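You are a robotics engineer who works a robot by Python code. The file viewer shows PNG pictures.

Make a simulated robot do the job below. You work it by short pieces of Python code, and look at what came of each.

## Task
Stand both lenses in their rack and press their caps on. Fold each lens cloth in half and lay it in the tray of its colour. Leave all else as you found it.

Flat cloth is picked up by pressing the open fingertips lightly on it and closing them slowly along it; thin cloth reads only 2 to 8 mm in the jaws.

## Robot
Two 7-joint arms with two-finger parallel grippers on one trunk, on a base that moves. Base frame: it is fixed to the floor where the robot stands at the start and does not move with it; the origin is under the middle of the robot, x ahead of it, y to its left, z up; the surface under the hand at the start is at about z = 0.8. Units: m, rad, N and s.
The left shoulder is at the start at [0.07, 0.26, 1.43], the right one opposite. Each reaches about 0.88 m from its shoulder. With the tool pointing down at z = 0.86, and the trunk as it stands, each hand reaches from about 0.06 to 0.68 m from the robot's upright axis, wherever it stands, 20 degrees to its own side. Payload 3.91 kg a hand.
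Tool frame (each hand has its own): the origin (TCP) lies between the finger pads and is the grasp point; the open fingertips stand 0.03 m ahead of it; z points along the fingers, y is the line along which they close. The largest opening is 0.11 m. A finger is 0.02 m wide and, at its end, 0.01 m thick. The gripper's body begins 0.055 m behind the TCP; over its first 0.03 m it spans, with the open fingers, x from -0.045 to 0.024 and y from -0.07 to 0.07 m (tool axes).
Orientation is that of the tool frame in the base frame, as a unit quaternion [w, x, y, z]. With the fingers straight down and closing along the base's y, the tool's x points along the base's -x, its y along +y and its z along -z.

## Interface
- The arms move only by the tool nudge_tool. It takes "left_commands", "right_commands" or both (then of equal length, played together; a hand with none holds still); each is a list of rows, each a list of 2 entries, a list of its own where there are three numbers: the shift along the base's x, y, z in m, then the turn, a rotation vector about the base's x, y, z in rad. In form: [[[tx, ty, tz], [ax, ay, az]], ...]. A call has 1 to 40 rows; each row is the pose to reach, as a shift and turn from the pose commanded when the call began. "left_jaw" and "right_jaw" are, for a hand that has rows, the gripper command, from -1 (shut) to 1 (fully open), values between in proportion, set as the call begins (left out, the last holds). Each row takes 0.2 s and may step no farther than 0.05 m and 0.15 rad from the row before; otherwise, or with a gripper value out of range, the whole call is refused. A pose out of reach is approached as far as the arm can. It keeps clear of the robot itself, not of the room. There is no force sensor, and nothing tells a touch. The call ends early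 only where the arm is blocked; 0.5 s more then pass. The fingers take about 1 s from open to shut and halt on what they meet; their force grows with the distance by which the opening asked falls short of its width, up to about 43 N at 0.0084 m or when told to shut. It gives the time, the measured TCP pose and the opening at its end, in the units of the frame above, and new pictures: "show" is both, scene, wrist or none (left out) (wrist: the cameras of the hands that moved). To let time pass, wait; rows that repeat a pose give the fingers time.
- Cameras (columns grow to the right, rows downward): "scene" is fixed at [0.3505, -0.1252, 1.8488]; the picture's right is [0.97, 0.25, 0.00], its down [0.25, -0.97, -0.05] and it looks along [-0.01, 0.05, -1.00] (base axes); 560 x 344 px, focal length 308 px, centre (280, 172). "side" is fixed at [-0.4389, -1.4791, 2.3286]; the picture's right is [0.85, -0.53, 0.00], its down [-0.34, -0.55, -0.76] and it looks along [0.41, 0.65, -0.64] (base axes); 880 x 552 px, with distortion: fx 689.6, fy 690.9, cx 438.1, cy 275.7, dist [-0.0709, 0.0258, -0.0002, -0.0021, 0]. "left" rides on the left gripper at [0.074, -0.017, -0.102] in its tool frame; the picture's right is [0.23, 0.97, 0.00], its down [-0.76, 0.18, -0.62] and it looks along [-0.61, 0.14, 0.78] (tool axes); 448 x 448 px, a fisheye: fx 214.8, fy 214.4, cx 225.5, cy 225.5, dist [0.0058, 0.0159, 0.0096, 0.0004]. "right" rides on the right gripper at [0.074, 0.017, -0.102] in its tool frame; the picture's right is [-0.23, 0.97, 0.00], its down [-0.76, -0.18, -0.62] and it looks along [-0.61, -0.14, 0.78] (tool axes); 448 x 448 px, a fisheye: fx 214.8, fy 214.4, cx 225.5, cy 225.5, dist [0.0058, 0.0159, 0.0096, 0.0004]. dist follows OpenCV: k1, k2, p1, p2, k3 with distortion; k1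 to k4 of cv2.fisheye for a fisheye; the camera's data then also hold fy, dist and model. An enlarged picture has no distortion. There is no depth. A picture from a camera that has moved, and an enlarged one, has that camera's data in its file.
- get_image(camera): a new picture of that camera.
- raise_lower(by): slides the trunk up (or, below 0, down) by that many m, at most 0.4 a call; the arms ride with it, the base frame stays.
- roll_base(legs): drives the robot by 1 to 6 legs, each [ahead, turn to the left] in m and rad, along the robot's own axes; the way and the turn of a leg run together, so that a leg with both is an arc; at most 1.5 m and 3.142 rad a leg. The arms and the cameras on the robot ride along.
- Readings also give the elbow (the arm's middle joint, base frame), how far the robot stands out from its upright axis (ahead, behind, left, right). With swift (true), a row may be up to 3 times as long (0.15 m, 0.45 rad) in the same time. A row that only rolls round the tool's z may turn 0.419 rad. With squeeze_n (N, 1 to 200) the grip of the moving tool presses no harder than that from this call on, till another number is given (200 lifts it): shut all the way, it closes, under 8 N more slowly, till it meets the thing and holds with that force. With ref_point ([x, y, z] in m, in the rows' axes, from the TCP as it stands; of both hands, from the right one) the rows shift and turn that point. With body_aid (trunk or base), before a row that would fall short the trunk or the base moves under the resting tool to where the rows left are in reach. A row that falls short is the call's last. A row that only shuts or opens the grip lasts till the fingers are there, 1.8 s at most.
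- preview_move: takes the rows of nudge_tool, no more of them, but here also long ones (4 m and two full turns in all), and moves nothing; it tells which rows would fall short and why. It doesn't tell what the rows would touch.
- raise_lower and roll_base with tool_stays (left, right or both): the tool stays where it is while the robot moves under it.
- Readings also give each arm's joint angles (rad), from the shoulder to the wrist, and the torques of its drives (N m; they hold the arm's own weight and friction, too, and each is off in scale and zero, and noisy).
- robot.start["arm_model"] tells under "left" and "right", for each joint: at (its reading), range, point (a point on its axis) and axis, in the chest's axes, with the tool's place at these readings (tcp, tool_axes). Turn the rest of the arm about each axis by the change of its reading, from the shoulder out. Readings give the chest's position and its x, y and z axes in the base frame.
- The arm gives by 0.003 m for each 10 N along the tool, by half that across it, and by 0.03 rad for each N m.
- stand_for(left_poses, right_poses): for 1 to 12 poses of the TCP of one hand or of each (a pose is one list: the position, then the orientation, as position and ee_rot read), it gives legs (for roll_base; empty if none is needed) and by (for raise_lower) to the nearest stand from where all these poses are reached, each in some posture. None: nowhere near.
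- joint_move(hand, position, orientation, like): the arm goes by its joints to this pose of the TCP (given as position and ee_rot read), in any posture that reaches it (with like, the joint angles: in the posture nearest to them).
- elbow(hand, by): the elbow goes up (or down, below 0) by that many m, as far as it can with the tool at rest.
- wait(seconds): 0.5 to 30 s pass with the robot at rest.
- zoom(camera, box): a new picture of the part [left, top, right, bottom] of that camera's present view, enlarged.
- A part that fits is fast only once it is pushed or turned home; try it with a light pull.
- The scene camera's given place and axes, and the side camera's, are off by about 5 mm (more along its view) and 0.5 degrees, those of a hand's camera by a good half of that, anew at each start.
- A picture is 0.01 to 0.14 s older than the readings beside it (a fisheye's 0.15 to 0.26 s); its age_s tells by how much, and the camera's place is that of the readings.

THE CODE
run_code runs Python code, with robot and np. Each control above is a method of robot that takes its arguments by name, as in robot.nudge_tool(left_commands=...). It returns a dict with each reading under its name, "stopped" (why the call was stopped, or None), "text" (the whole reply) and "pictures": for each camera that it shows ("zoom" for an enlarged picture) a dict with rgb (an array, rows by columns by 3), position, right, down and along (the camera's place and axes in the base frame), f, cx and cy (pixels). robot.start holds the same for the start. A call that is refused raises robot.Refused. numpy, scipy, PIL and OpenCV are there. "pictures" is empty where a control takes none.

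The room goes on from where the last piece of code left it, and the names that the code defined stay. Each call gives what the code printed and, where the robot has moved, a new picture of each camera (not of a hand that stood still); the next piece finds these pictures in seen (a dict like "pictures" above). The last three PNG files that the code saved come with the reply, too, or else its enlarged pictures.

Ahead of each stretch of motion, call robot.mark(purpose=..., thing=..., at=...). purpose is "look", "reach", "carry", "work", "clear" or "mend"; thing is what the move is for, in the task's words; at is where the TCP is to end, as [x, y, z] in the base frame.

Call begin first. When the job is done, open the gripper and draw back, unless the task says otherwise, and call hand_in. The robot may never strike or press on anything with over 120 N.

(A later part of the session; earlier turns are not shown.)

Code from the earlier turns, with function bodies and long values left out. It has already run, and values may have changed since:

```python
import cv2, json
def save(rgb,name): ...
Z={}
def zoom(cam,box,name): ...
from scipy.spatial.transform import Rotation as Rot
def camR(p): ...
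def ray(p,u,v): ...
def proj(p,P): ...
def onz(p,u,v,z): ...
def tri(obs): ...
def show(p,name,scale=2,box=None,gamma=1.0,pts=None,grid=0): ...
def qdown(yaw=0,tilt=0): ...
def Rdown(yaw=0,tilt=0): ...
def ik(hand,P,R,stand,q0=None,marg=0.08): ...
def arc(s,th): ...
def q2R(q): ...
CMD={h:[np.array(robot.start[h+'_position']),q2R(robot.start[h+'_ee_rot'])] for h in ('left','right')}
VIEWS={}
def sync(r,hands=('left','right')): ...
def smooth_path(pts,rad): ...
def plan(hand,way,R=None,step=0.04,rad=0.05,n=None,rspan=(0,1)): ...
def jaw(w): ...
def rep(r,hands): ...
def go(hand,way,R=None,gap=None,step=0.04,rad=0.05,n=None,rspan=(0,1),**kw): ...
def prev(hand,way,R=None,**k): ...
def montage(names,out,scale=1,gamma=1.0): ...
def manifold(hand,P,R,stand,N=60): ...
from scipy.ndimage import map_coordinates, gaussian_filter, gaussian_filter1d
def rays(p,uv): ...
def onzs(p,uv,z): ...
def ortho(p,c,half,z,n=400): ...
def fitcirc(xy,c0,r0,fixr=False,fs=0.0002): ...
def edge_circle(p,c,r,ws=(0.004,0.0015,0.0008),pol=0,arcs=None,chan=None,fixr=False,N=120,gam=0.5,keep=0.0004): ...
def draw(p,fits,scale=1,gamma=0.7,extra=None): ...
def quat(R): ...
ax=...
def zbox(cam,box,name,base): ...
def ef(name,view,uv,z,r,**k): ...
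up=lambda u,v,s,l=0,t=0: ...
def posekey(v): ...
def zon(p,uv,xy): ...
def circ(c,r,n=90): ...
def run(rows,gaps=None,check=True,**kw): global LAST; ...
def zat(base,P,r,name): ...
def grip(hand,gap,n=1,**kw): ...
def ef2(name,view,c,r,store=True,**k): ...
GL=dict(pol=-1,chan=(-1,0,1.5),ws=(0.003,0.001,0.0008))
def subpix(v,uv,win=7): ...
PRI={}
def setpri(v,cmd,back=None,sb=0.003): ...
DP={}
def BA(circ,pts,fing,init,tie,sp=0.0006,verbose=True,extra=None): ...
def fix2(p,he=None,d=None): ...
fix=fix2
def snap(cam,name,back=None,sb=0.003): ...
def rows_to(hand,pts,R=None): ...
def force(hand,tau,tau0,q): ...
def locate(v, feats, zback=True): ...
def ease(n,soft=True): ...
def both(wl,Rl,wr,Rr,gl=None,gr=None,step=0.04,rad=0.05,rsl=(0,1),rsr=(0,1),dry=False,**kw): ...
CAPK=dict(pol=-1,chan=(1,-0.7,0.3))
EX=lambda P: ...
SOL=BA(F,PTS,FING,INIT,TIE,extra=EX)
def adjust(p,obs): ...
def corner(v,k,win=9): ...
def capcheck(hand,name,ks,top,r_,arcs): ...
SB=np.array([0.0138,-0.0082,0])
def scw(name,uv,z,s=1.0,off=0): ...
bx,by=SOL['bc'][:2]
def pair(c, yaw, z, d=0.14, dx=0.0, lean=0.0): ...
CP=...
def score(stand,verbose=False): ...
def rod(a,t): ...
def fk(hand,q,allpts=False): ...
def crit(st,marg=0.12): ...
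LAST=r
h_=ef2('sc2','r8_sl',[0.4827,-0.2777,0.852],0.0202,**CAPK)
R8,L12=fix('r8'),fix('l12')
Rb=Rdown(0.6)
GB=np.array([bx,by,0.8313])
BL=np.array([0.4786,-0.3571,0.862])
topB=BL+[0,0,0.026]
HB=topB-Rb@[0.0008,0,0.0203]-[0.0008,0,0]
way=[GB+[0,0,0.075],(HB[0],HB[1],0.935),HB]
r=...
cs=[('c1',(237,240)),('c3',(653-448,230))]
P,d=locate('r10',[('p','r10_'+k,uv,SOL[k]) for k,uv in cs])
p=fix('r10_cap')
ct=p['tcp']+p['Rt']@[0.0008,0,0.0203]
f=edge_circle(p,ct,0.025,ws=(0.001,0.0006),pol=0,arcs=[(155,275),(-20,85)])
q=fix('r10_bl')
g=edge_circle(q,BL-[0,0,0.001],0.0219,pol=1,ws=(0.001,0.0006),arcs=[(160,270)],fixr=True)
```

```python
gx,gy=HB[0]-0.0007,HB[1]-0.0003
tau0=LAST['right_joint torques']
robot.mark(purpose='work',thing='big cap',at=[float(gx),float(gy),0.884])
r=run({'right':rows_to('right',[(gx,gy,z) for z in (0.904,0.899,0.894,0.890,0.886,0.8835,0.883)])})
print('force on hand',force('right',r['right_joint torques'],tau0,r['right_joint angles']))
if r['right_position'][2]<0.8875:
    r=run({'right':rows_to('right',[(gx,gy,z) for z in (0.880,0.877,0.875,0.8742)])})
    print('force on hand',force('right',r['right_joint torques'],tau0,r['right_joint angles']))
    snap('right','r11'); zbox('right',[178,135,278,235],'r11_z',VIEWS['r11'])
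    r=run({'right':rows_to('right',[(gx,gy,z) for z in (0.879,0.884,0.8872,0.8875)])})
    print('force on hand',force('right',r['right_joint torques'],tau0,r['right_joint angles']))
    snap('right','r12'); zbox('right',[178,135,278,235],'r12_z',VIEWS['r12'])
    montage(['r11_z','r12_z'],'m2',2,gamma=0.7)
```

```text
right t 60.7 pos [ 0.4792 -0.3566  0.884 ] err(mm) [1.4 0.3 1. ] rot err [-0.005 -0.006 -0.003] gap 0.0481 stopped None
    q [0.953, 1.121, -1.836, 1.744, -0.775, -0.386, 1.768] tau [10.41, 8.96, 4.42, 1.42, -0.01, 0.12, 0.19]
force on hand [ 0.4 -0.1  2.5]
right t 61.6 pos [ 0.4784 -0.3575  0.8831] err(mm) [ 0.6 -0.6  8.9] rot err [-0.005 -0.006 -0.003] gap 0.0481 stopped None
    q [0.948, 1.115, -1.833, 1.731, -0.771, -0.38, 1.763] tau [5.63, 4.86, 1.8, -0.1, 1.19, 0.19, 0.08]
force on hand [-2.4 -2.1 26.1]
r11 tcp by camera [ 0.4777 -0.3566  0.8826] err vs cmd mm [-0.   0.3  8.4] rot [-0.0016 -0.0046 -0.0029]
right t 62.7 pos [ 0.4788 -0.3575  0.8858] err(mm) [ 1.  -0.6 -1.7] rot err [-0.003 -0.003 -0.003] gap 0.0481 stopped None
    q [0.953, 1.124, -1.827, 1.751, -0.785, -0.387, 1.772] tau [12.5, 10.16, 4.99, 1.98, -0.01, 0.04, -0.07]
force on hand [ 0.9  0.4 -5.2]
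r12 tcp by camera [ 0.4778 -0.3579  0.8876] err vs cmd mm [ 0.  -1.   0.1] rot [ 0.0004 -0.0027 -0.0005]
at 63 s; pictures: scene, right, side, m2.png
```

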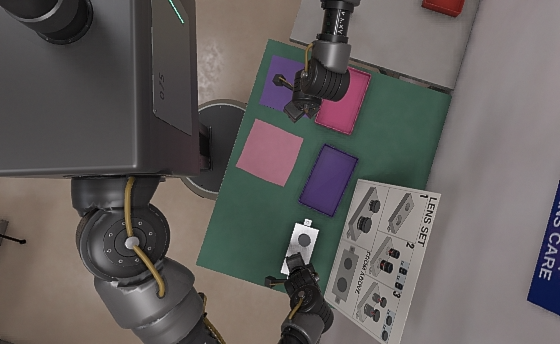

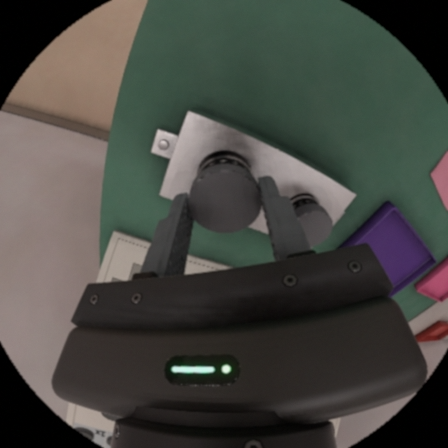

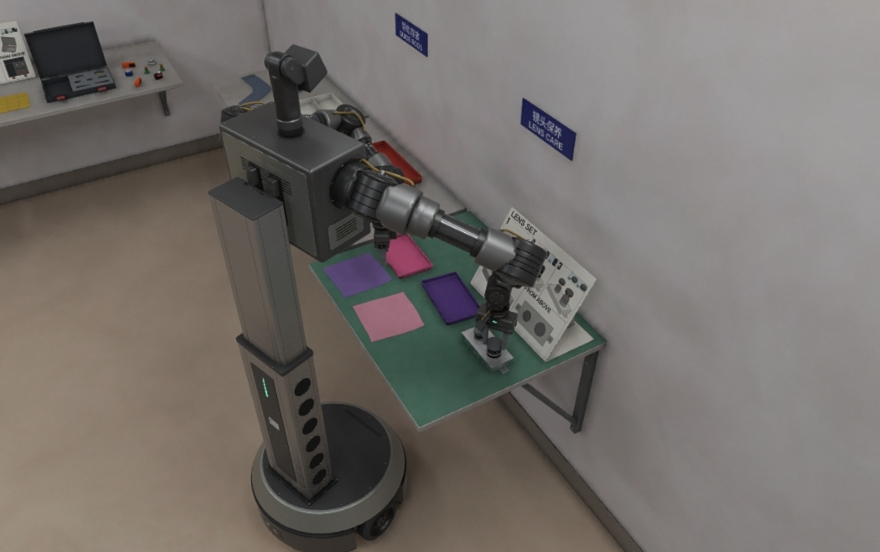

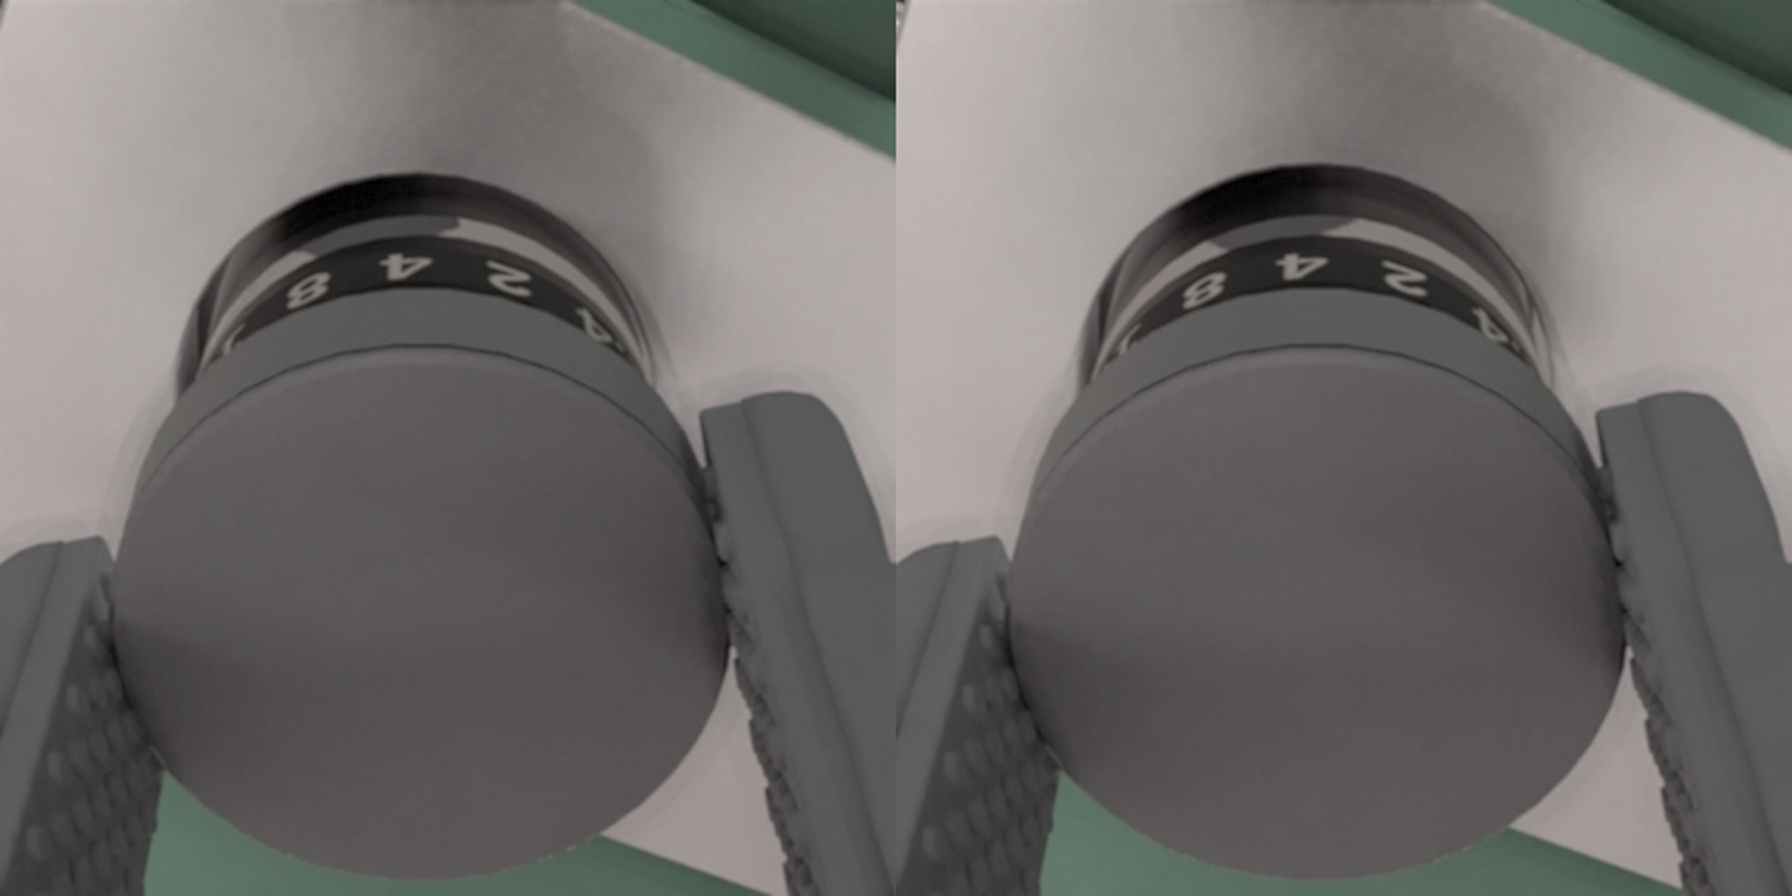

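```python
robot.mark(purpose='work',thing='big cap',at=[float(gx),float(gy),0.883])
r=run({'right':rows_to('right',[(gx,gy,z) for z in (0.885,0.8828)])})
robot.mark(purpose='clear',thing='big cap',at=[float(gx),float(gy),0.94])
r=grip('right',0.072)
zoom('scene',[232,115,310,190],'sc_pink')
def cloth_outline(p,c,z,test,half=0.14,n=700,off=np.zeros(3)):
    o=ortho(p,np.array(c[:2])-off[:2],half,z,n); m=test(o.astype(float)).astype(np.uint8)
    m=cv2.morphologyEx(m,cv2.MORPH_OPEN,np.ones((3,3)))
    cs,_=cv2.findContours(m,cv2.RETR_EXTERNAL,cv2.CHAIN_APPROX_NONE); k=max(cs,key=cv2.contourArea)[:,0]
    return o,np.c_[c[0]-half+k[:,0]*2*half/(n-1),c[1]+half-k[:,1]*2*half/(n-1)]
o,K=cloth_outline(Z['sc_pink'],CP['pink'][0],0.801,lambda o:(o[...,0]>o[...,1]+15),off=SB)
c,yaw=CP['pink']; ex=np.array([np.cos(yaw),np.sin(yaw)]); ey=np.array([-ex[1],ex[0]]); U=np.c_[(K-c)@ex,(K-c)@ey]
for v in np.arange(-0.08,0.081,0.02):
    s=U[np.abs(U[:,1]-v)<0.002]; t=U[np.abs(U[:,0]-v)<0.002]
    print(round(v,2),'x range',s[s[:,0]<0,0].mean().round(4),s[s[:,0]>0,0].mean().round(4),'| y range',t[t[:,1]<0,1].mean().round(4),t[t[:,1]>0,1].mean().round(4))
g=o.astype(float); g=(g-g[250:450,250:450].mean((0,1)))*8+128; montage([o,np.clip(g,0,255).astype(np.uint8)],'m1')
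ps=pair(*CP['pink'],0.82)
for d in (0.14,0.13):
    ps=pair(*CP['pink'],0.80,d=d); L,Rr=ps['left'],ps['right']
    both([L[0]+[0,0.02,0.06],L[0]],L[1],[(gx,gy,0.95),Rr[0]+[0.01,-0.03,0.08],Rr[0]],Rr[1],rsl=(0,0.8),rsr=(0.15,0.8),dry=True)
```

```text
right t 63.5 pos [ 0.4792 -0.3572  0.8825] err(mm) [ 1.4 -0.3 -0.3] rot err [-0.005 -0.006 -0.003] gap 0.0481 stopped None
    q [0.946, 1.119, -1.827, 1.742, -0.775, -0.387, 1.766] tau [10.56, 8.66, 4.08, 1.41, -0.04, 0.22, 0.17]
right t 64.2 pos [ 0.4791 -0.3583  0.882 ] err(mm) [ 1.3 -1.4 -0.8] rot err [-0.003 -0.005 -0.003] gap 0.0722 stopped None
    q [0.942, 1.119, -1.827, 1.738, -0.773, -0.386, 1.765] tau [11.35, 9.76, 4.04, 2.02, 0.04, 0.04, 0.16]
sc_pink (344, 560, 3) 1411.8 321.3 261.4
-0.08 x range -0.0889 0.0893 | y range -0.0888 0.0897
-0.06 x range -0.0876 0.0905 | y range -0.0892 0.0898
-0.04 x range -0.0875 0.0923 | y range -0.0901 0.0902
-0.02 x range -0.0879 0.0934 | y range -0.0913 0.0898
0.0 x range -0.0887 0.0933 | y range -0.0924 0.0892
0.02 x range -0.0889 0.0925 | y range -0.093 0.0882
0.04 x range -0.0888 0.0909 | y range -0.0926 0.0875
0.06 x range -0.0886 0.0897 | y range -0.0915 0.0873
0.08 x range -0.0891 0.0891 | y range -0.0901 0.0878
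15 every row is in reach
15 every row is in reach
at 64 s; pictures: scene, right, side, sc_pink.png, m1.png
```

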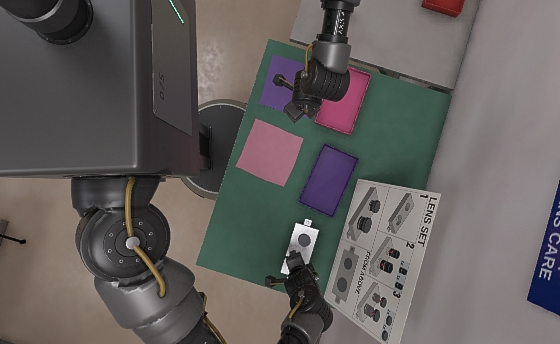

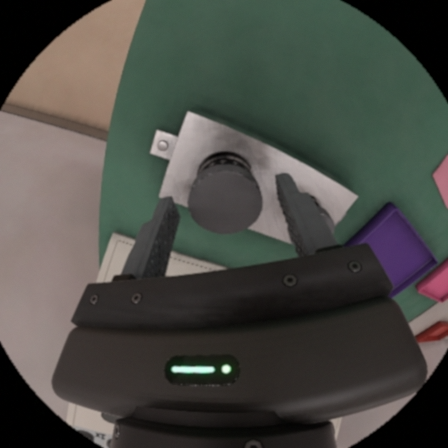

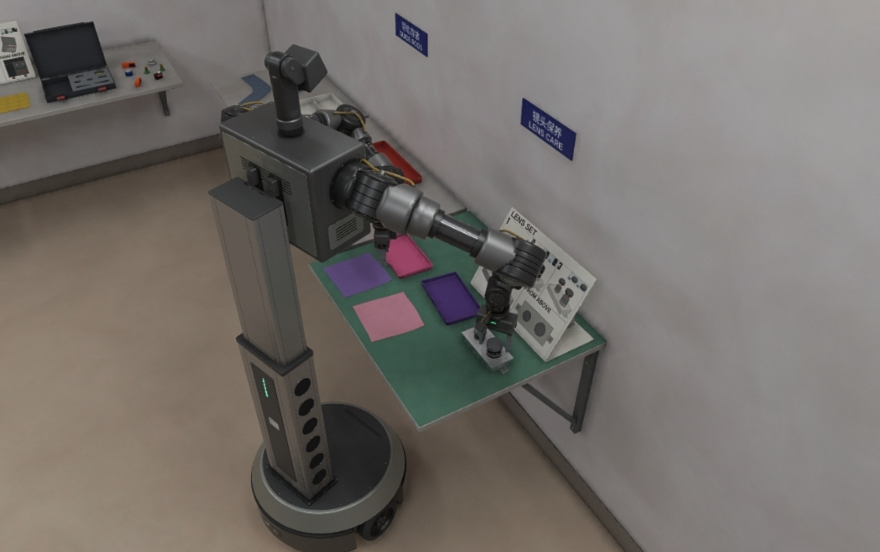

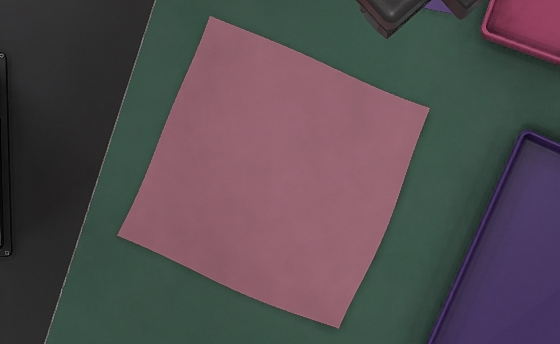

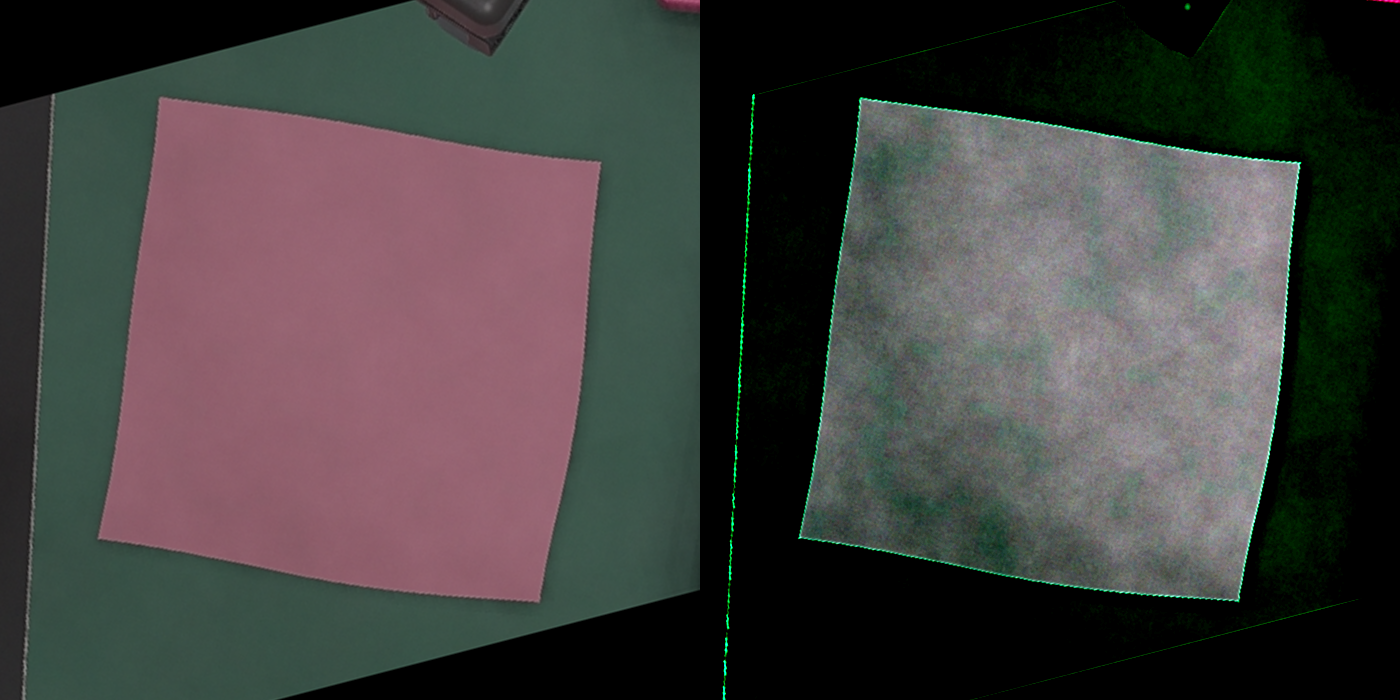

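```python
snap('left','l13')
zat('l13',(0.31,0.123,0.801),0.10,'l13_a'); zat('l13',(0.40,0.21,0.801),0.10,'l13_b')
import matplotlib; matplotlib.use('Agg'); import matplotlib.pyplot as plt
fig,ax=plt.subplots(2,2,figsize=(14,7))
for j,(v,A,B) in enumerate([('l13_a',(0.2207,0.1251),(0.3982,0.1213)),('l13_b',(0.3982,0.1213),(0.3995,0.2995))]):
    p=fix(v); A,B=np.array(A),np.array(B); e=(B-A)/np.linalg.norm(B-A); nn=np.array([-e[1],e[0]]); g=gaussian_filter(p['rgb'].astype(float)@[0.3,-1,0.8],0.8)
    S=np.arange(0.002,0.177,0.0005); T=np.linspace(-0.007,0.007,141); out=[]
    for s in S:
        uv=proj(p,np.c_[A+s*e+np.outer(T,nn),np.full(len(T),0.801)]); w=map_coordinates(g,[uv[:,1],uv[:,0]],order=1); w=(w-w[:10].mean())/(w[-10:].mean()-w[:10].mean()); out.append(T[-1]-np.clip(w,0,1).sum()*(T[1]-T[0]))
    out=np.array(out); ax[0,j].plot(S,out*1000); ax[1,j].plot(S,gaussian_filter1d(out,4,order=1)/0.0005); ax[1,j].grid()
plt.savefig('m1.png'); montage(['l13_a','l13_b'],'m2',1.5)
```

```text
l13 tcp by camera [0.3676 0.1058 0.9487] err vs cmd mm [ 1.9 -1.6 -0.7] rot [-0.0001 -0.0029 -0.0003]
Traceback (most recent call last):
  File "code54", line 4, in <module>
    import matplotlib; matplotlib.use('Agg'); import matplotlib.pyplot as plt
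    ^^^^^^^^^^^^^^^^^
ModuleNotFoundError: No module named 'matplotlib'
at 64 s; pictures: 230_zoom.png, 231_zoom.png
```

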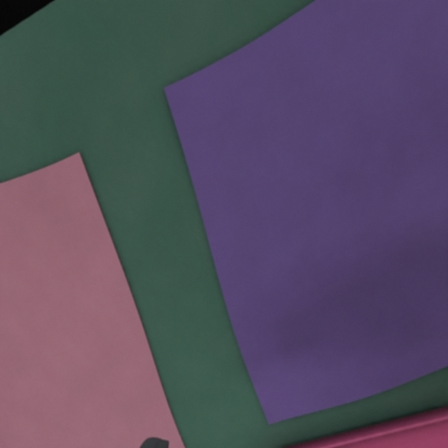

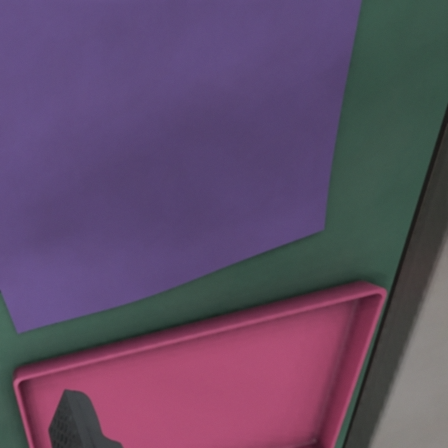

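```python
def plot(ys,W=900,H=250):
    im=np.full((H,W,3),255,np.uint8); ys=np.array(ys); x=np.linspace(0,W-1,len(ys)); y=(H-10)-(ys-ys.min())/(np.ptp(ys)+1e-12)*(H-20)
    cv2.polylines(im,[np.c_[x,y].astype(np.int32)],False,(0,0,200),1); return im
ims=[]
for j,(v,A,B) in enumerate([('l13_a',(0.2207,0.1251),(0.3982,0.1213)),('l13_b',(0.3982,0.1213),(0.3995,0.2995))]):
    p=fix(v); A,B=np.array(A),np.array(B); e=(B-A)/np.linalg.norm(B-A); nn=np.array([-e[1],e[0]]); g=gaussian_filter(p['rgb'].astype(float)@[0.3,-1,0.8],0.8)
    S=np.arange(0.002,0.177,0.0005); T=np.linspace(-0.007,0.007,141); out=[]
    for s in S:
        uv=proj(p,np.c_[A+s*e+np.outer(T,nn),np.full(len(T),0.801)]); w=map_coordinates(g,[uv[:,1],uv[:,0]],order=1); w=(w-w[:10].mean())/(w[-10:].mean()-w[:10].mean()); out.append(T[np.argmax(w>0.5)-1]+(T[1]-T[0])*(0.5-w[np.argmax(w>0.5)-1])/(w[np.argmax(w>0.5)]-w[np.argmax(w>0.5)-1]))
    out=np.array(out); ims.append(np.vstack([plot(out),plot(gaussian_filter1d(out,4,order=1))]))
    print([ (n,round(float(np.std(out-np.column_stack([np.interp(S,np.linspace(0,0.1785,n+1),np.eye(n+1)[k]) for k in range(n+1)])@np.linalg.lstsq(np.column_stack([np.interp(S,np.linspace(0,0.1785,n+1),np.eye(n+1)[k]) for k in range(n+1)]),out,rcond=None)[0])*1e6))) for n in range(5,17)])
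montage(ims,'m1')
```

```text
[(5, 83), (6, 59), (7, 38), (8, 39), (9, 33), (10, 31), (11, 26), (12, 26), (13, 25), (14, 23), (15, 21), (16, 24)]
[(5, 105), (6, 74), (7, 51), (8, 49), (9, 36), (10, 33), (11, 30), (12, 28), (13, 25), (14, 26), (15, 24), (16, 25)]
at 64 s; pictures: m1.png
```

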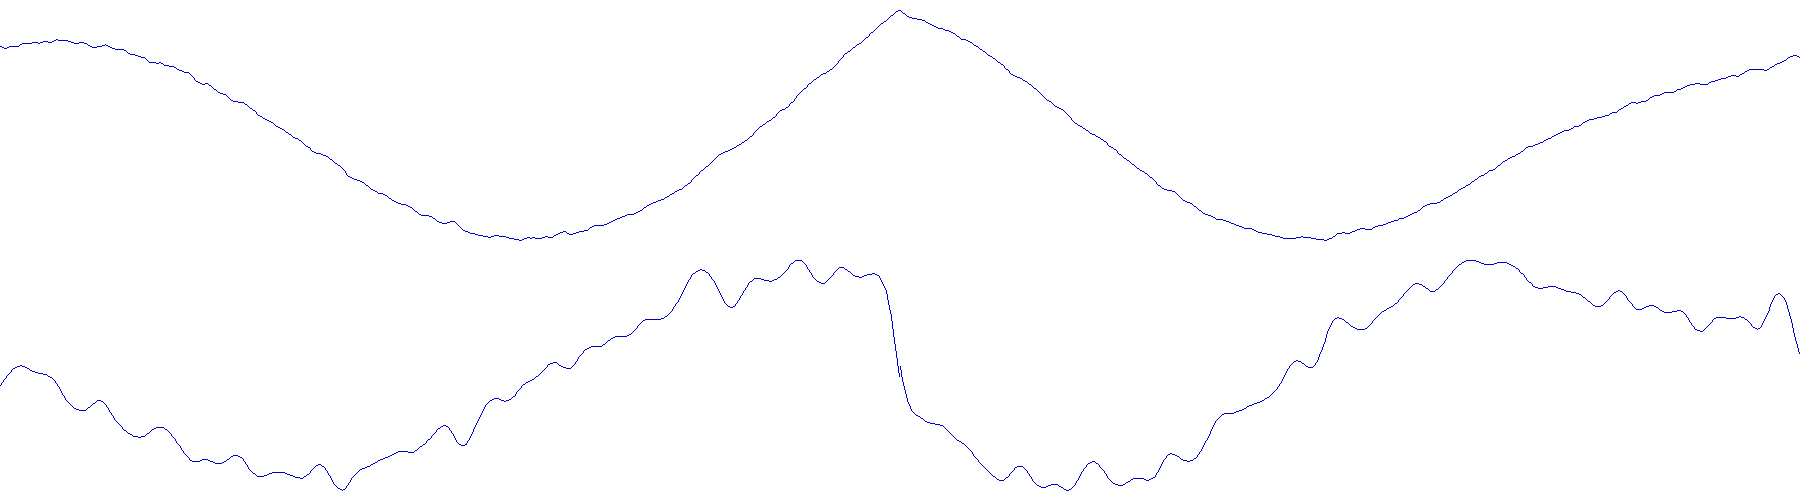

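```python
CMD['left'][0]=CMD['left'][0]+np.array([0.0005,-0.0005,0.0003])
CP['pink']=((0.2993,-0.0287),-0.139); D=0.136
ps=pair(*CP['pink'],0.812,d=D); L,Rr=ps['left'],ps['right']
robot.mark(purpose='reach',thing='pink lens cloth',at=[float(v) for v in Rr[0]-[0,0,0.012]])
r=both([L[0]+[0.005,0.02,0.055],L[0]],L[1],[(gx,gy,0.95),Rr[0]+[0.01,-0.03,0.075],Rr[0]],Rr[1],rsl=(0,0.8),rsr=(0.15,0.8),rad=0.04,gl=0.045)
snap('left','l14',(0,0,1)); snap('right','r13',(0,0,1)); montage(['l14','r13'],'m1',2)
print(r['text'])
```

```text
left t 67.7 pos [0.3069 0.0389 0.8415] err(mm) [-1.8  0.3 -0.5] rot err [0.002 0.004 0.002] gap 0.0449 stopped None
    q [0.97, -0.159, -2.094, 1.436, -1.08, -0.531, 1.187] tau [16.55, -6.51, 6.79, 2.69, -0.17, 0.2, -0.06]
right t 67.7 pos [ 0.2908 -0.0973  0.841 ] err(mm) [ 0.9 -1.3 -1. ] rot err [-0. -0.  0.] gap 0.0722 stopped None
    q [0.846, 0.358, -2.026, 1.892, -1.066, -0.862, 1.902] tau [12.86, 1.97, 3.3, 4.82, 0.23, -0.05, 0.04]
l14 tcp by camera [0.3096 0.0375 0.8409] err vs cmd mm [ 0.9 -1.2 -1.1] rot [0.0001 0.0014 0.0025]
r13 tcp by camera [ 0.2899 -0.0969  0.8412] err vs cmd mm [-0.  -0.8 -0.8] rot [ 0.0009 -0.      0.0003]
time_s: 67.7
left_position: [0.3069, 0.0389, 0.8415]
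left_ee_rot: [-0.002, 0.754, 0.657, -0.001]
left_finger_gap: 0.0449
left_joint angles: [0.97, -0.159, -2.094, 1.436, -1.08, -0.531, 1.187]
left_joint torques: [16.55, -6.51, 6.79, 2.69, -0.17, 0.2, -0.06]
left_elbow: [0.324, 0.2518, 1.2094]
right_position: [0.2908, -0.0973, 0.841]
right_ee_rot: [0.0, -0.656, 0.754, 0.0]
right_finger_gap: 0.0722
right_joint angles: [0.846, 0.358, -2.026, 1.892, -1.066, -0.862, 1.902]
right_joint torques: [12.86, 1.97, 3.3, 4.82, 0.23, -0.05, 0.04]
right_elbow: [0.4492, -0.2721, 1.1761]
left joints allow a turn about the tool's z of: [4.363, -2.269]
right joints allow a turn about the tool's z of: [1.222, -5.061]
trunk travel left (down, up): [-0.94, 0.0]
robot x, y, heading: [0.0264, -0.0193, 0.297]
stands out: [0.444, 0.284, 0.324, 0.439]
chest position: [0.025, -0.02, 1.4295]
chest axes: [[0.9564, 0.292, -0.0001], [-0.292, 0.9564, 0.0006], [0.0003, -0.0005, 1.0]]
at 68 s; pictures: scene, right, left, side, m1.png
```

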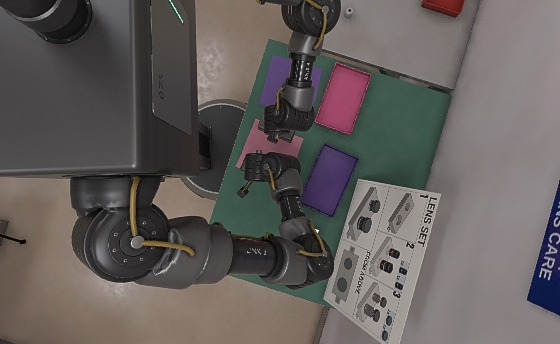

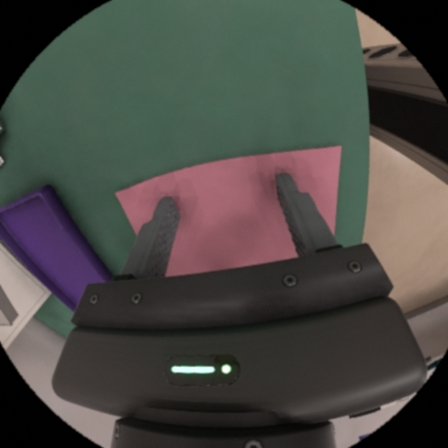

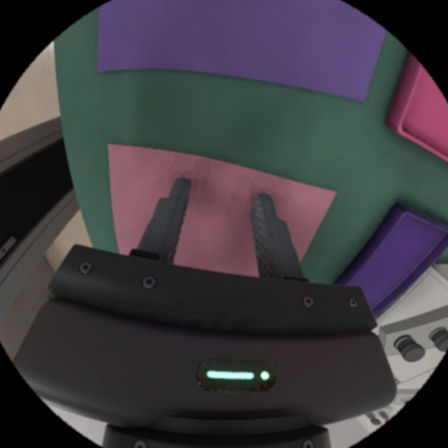

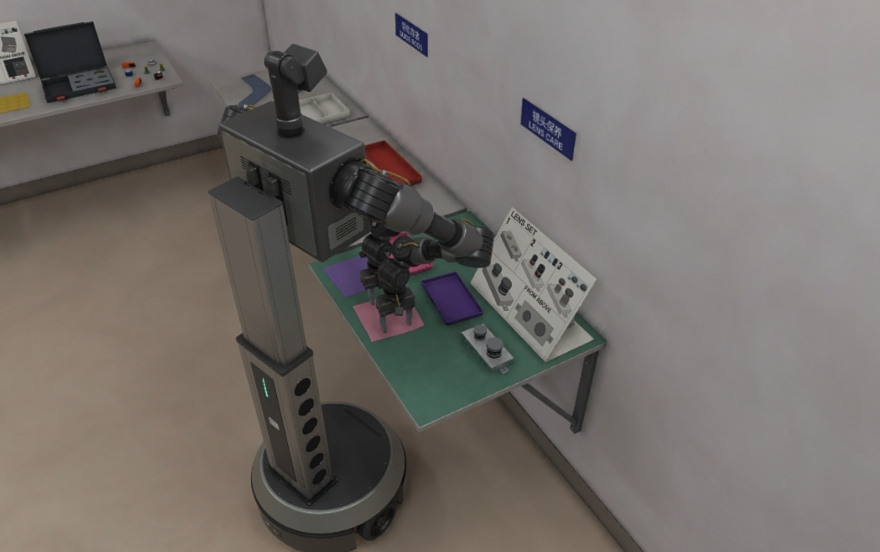

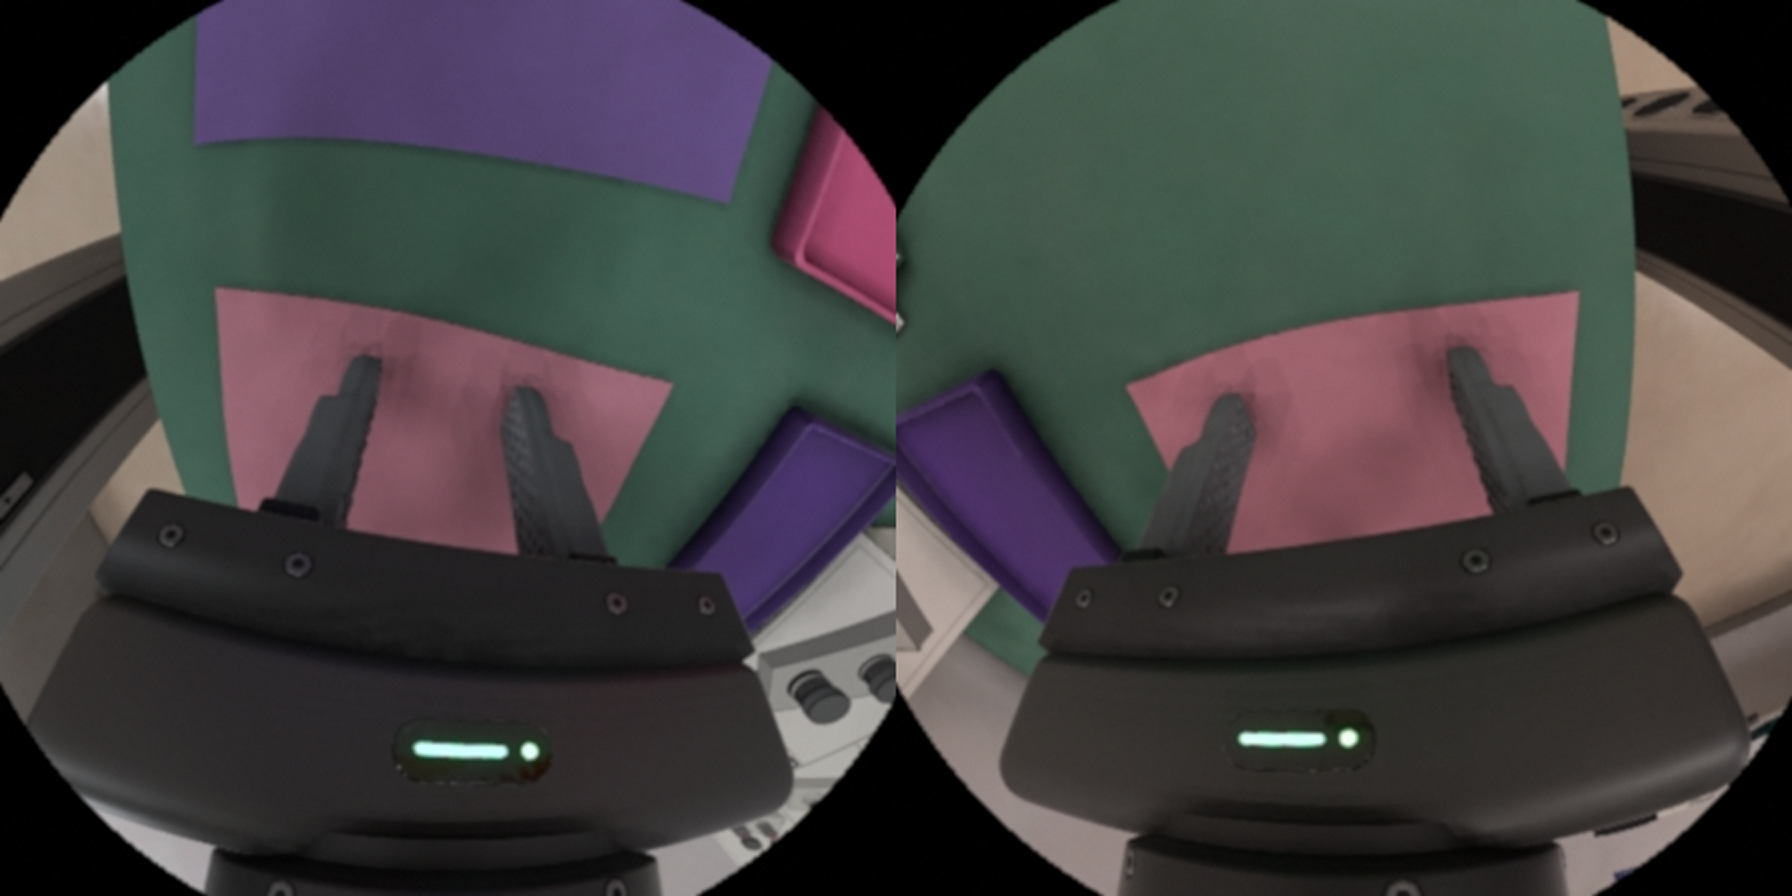

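```python
def centring(v,uvs,z=0.801):
    p=fix(v); X=np.array([p['Rt'].T@(onz(p,*uv,z)-p['tcp']) for uv in uvs]); print(v,'corners in tool',X.ravel(),'width',np.linalg.norm(X[0]-X[1]).round(4),'mid y',X[:,1].mean().round(4)); return X
Xl=centring('l14',[up(215,288,2),up(674,383,2)]); Xr=centring('r13',[up(1126-896,385,2),up(1580-896,291,2)])
TAU={h:LAST[h+'_joint torques'] for h in('left','right')}
def forces():
    for h in('left','right'): print(h,'force',force(h,LAST[h+'_joint torques'],TAU[h],LAST[h+'_joint angles']))
def vert(dzs,sh=None):
    return {h:[[[float(v) for v in (np.array([0,0,dz])+(np.zeros(3) if sh is None else sh[h]))],[0,0,0]] for dz in dzs] for h in('left','right')}
sh={'left':CMD['left'][1]@[0,Xl[:,1].mean(),0],'right':CMD['right'][1]@[0,Xr[:,1].mean(),0]}; print(sh)
if max(abs(Xl[:,1].mean()),abs(Xr[:,1].mean()))<0.004:
    r=run(vert([-0.002,-0.004,-0.006,-0.009,-0.0115,-0.0128,-0.013],sh),{'right':0.045}); forces()
    snap('left','l15'); snap('right','r14')
    zbox('left',[150,130,300,280],'l15_z',VIEWS['l15']); zbox('right',[150,130,300,280],'r14_z',VIEWS['r14']); montage(['l15_z','r14_z'],'m1',1.6)
```

```text
l14 corners in tool [ 0.0222 -0.0899  0.0407  0.0224  0.0885  0.0405] width 0.1784 mid y -0.0007
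r13 corners in tool [ 0.0206 -0.0877  0.0405  0.0202  0.0912  0.0405] width 0.1789 mid y 0.0018
{'left': array([-0.0007,  0.0001, -0.    ]), 'right': array([-0.0017,  0.0002,  0.    ])}
left t 69.1 pos [0.3064 0.039  0.831 ] err(mm) [-1.6  0.3  2. ] rot err [0.    0.003 0.002] gap 0.0448 stopped None
    q [0.951, -0.162, -2.105, 1.396, -1.051, -0.531, 1.152] tau [14.75, -6.54, 6.35, 1.28, 0.17, 0.23, -0.12]
right t 69.1 pos [ 0.2888 -0.0948  0.8315] err(mm) [0.7 1.  2.5] rot err [-0. -0.  0.] gap 0.0456 stopped None
    q [0.827, 0.358, -2.03, 1.855, -1.023, -0.862, 1.848] tau [11.51, 1.94, 2.9, 2.98, 0.27, 0.13, 0.08]
left force [-0.7  3.3  9.7]
right force [-0.5 -1.5  9.7]
l15 tcp by camera [0.3079 0.0385 0.83  ] err vs cmd mm [-0.1 -0.2  1. ] rot [ 0.0005 -0.0021  0.0029]
r14 tcp by camera [ 0.2877 -0.0959  0.831 ] err vs cmd mm [-0.5 -0.1  2. ] rot [-0.0015 -0.0001  0.0003]
at 69 s; pictures: scene, right, left, side, m1.png
```

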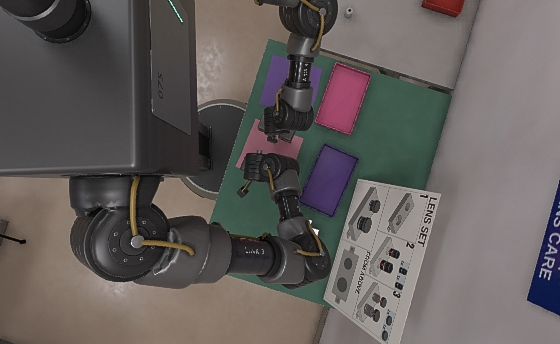

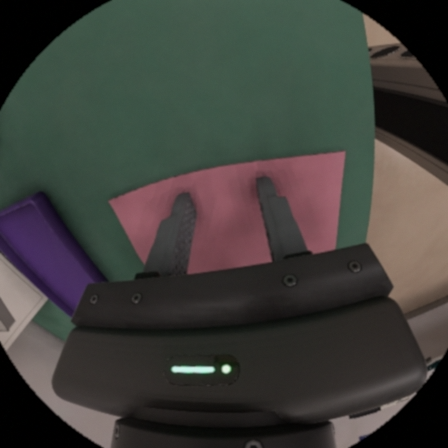

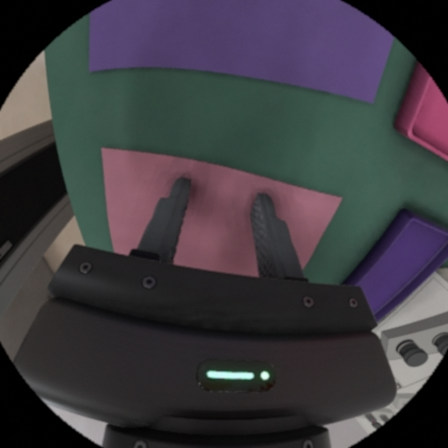

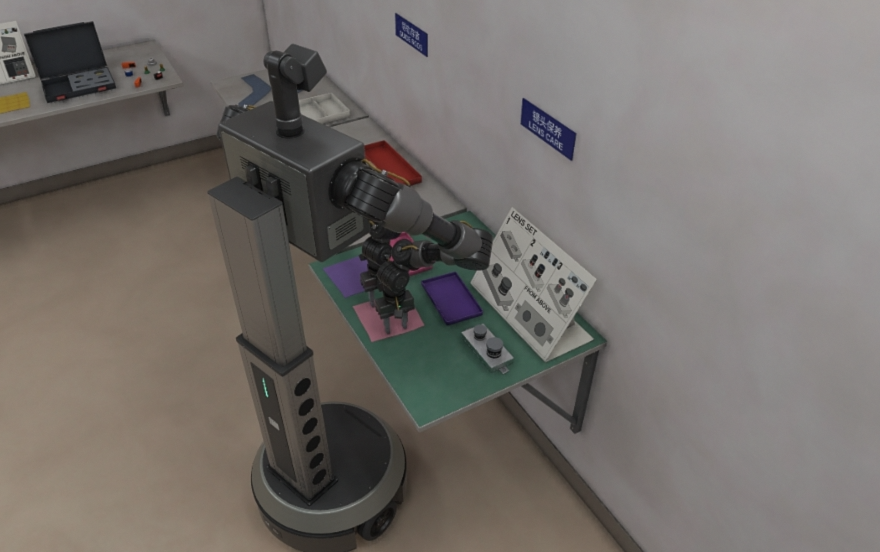

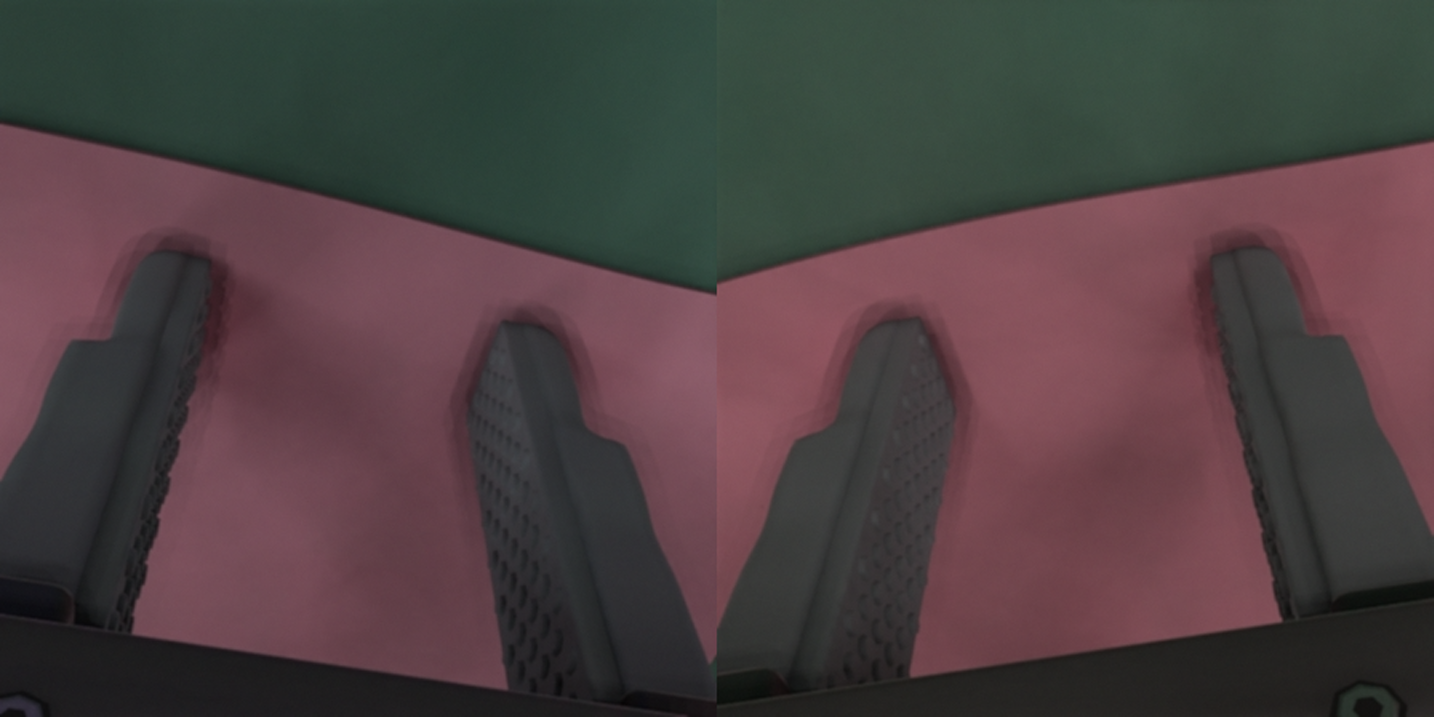

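```python
def grip2(gap,n=1,**kw): return run({h:[[[0,0,0],[0,0,0]]]*n for h in('left','right')},{'left':gap,'right':gap},check=False,**kw)
cnt=[20]
def look2(box=[100,90,350,340],s=2,g=0.8):
    cnt[0]+=1; a,b='l%d'%cnt[0],'r%d'%cnt[0]; snap('left',a); snap('right',b)
    zbox('left',box,a+'_z',VIEWS[a]); zbox('right',box,b+'_z',VIEWS[b]); montage([a+'_z',b+'_z'],'m1',s,gamma=g); return a,b
robot.mark(purpose='work',thing='pink lens cloth',at=[float(v) for v in CMD['right'][0]])
r=grip2(0.0,squeeze_n=7); forces(); look2()
```

```text
left t 72.9 pos [0.3066 0.0389 0.8305] err(mm) [-1.4  0.2  1.5] rot err [-0.    -0.003  0.002] gap 0.0024 stopped None
    q [0.949, -0.161, -2.105, 1.4, -1.052, -0.538, 1.152] tau [13.89, -4.52, 5.38, 1.26, 0.09, 0.03, -0.1]
right t 72.9 pos [ 0.2869 -0.0946  0.8311] err(mm) [-1.2  1.2  2.1] rot err [ 0.001 -0.002 -0.001] gap 0.0025 stopped None
    q [0.826, 0.36, -2.026, 1.857, -1.023, -0.866, 1.85] tau [11.85, 0.58, 2.72, 3.17, 0.24, -0.08, 0.15]
left force [-0.3  1.  12. ]
right force [-0.6 -3.2 10.1]
l21 tcp by camera [0.3063 0.0379 0.8301] err vs cmd mm [-1.7 -0.8  1.1] rot [ 0.0004 -0.0032  0.0003]
r21 tcp by camera [ 0.2865 -0.0956  0.8314] err vs cmd mm [-1.6  0.2  2.4] rot [ 0.0031  0.0016 -0.0011]
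at 73 s; pictures: scene, right, left, side, m1.png
```

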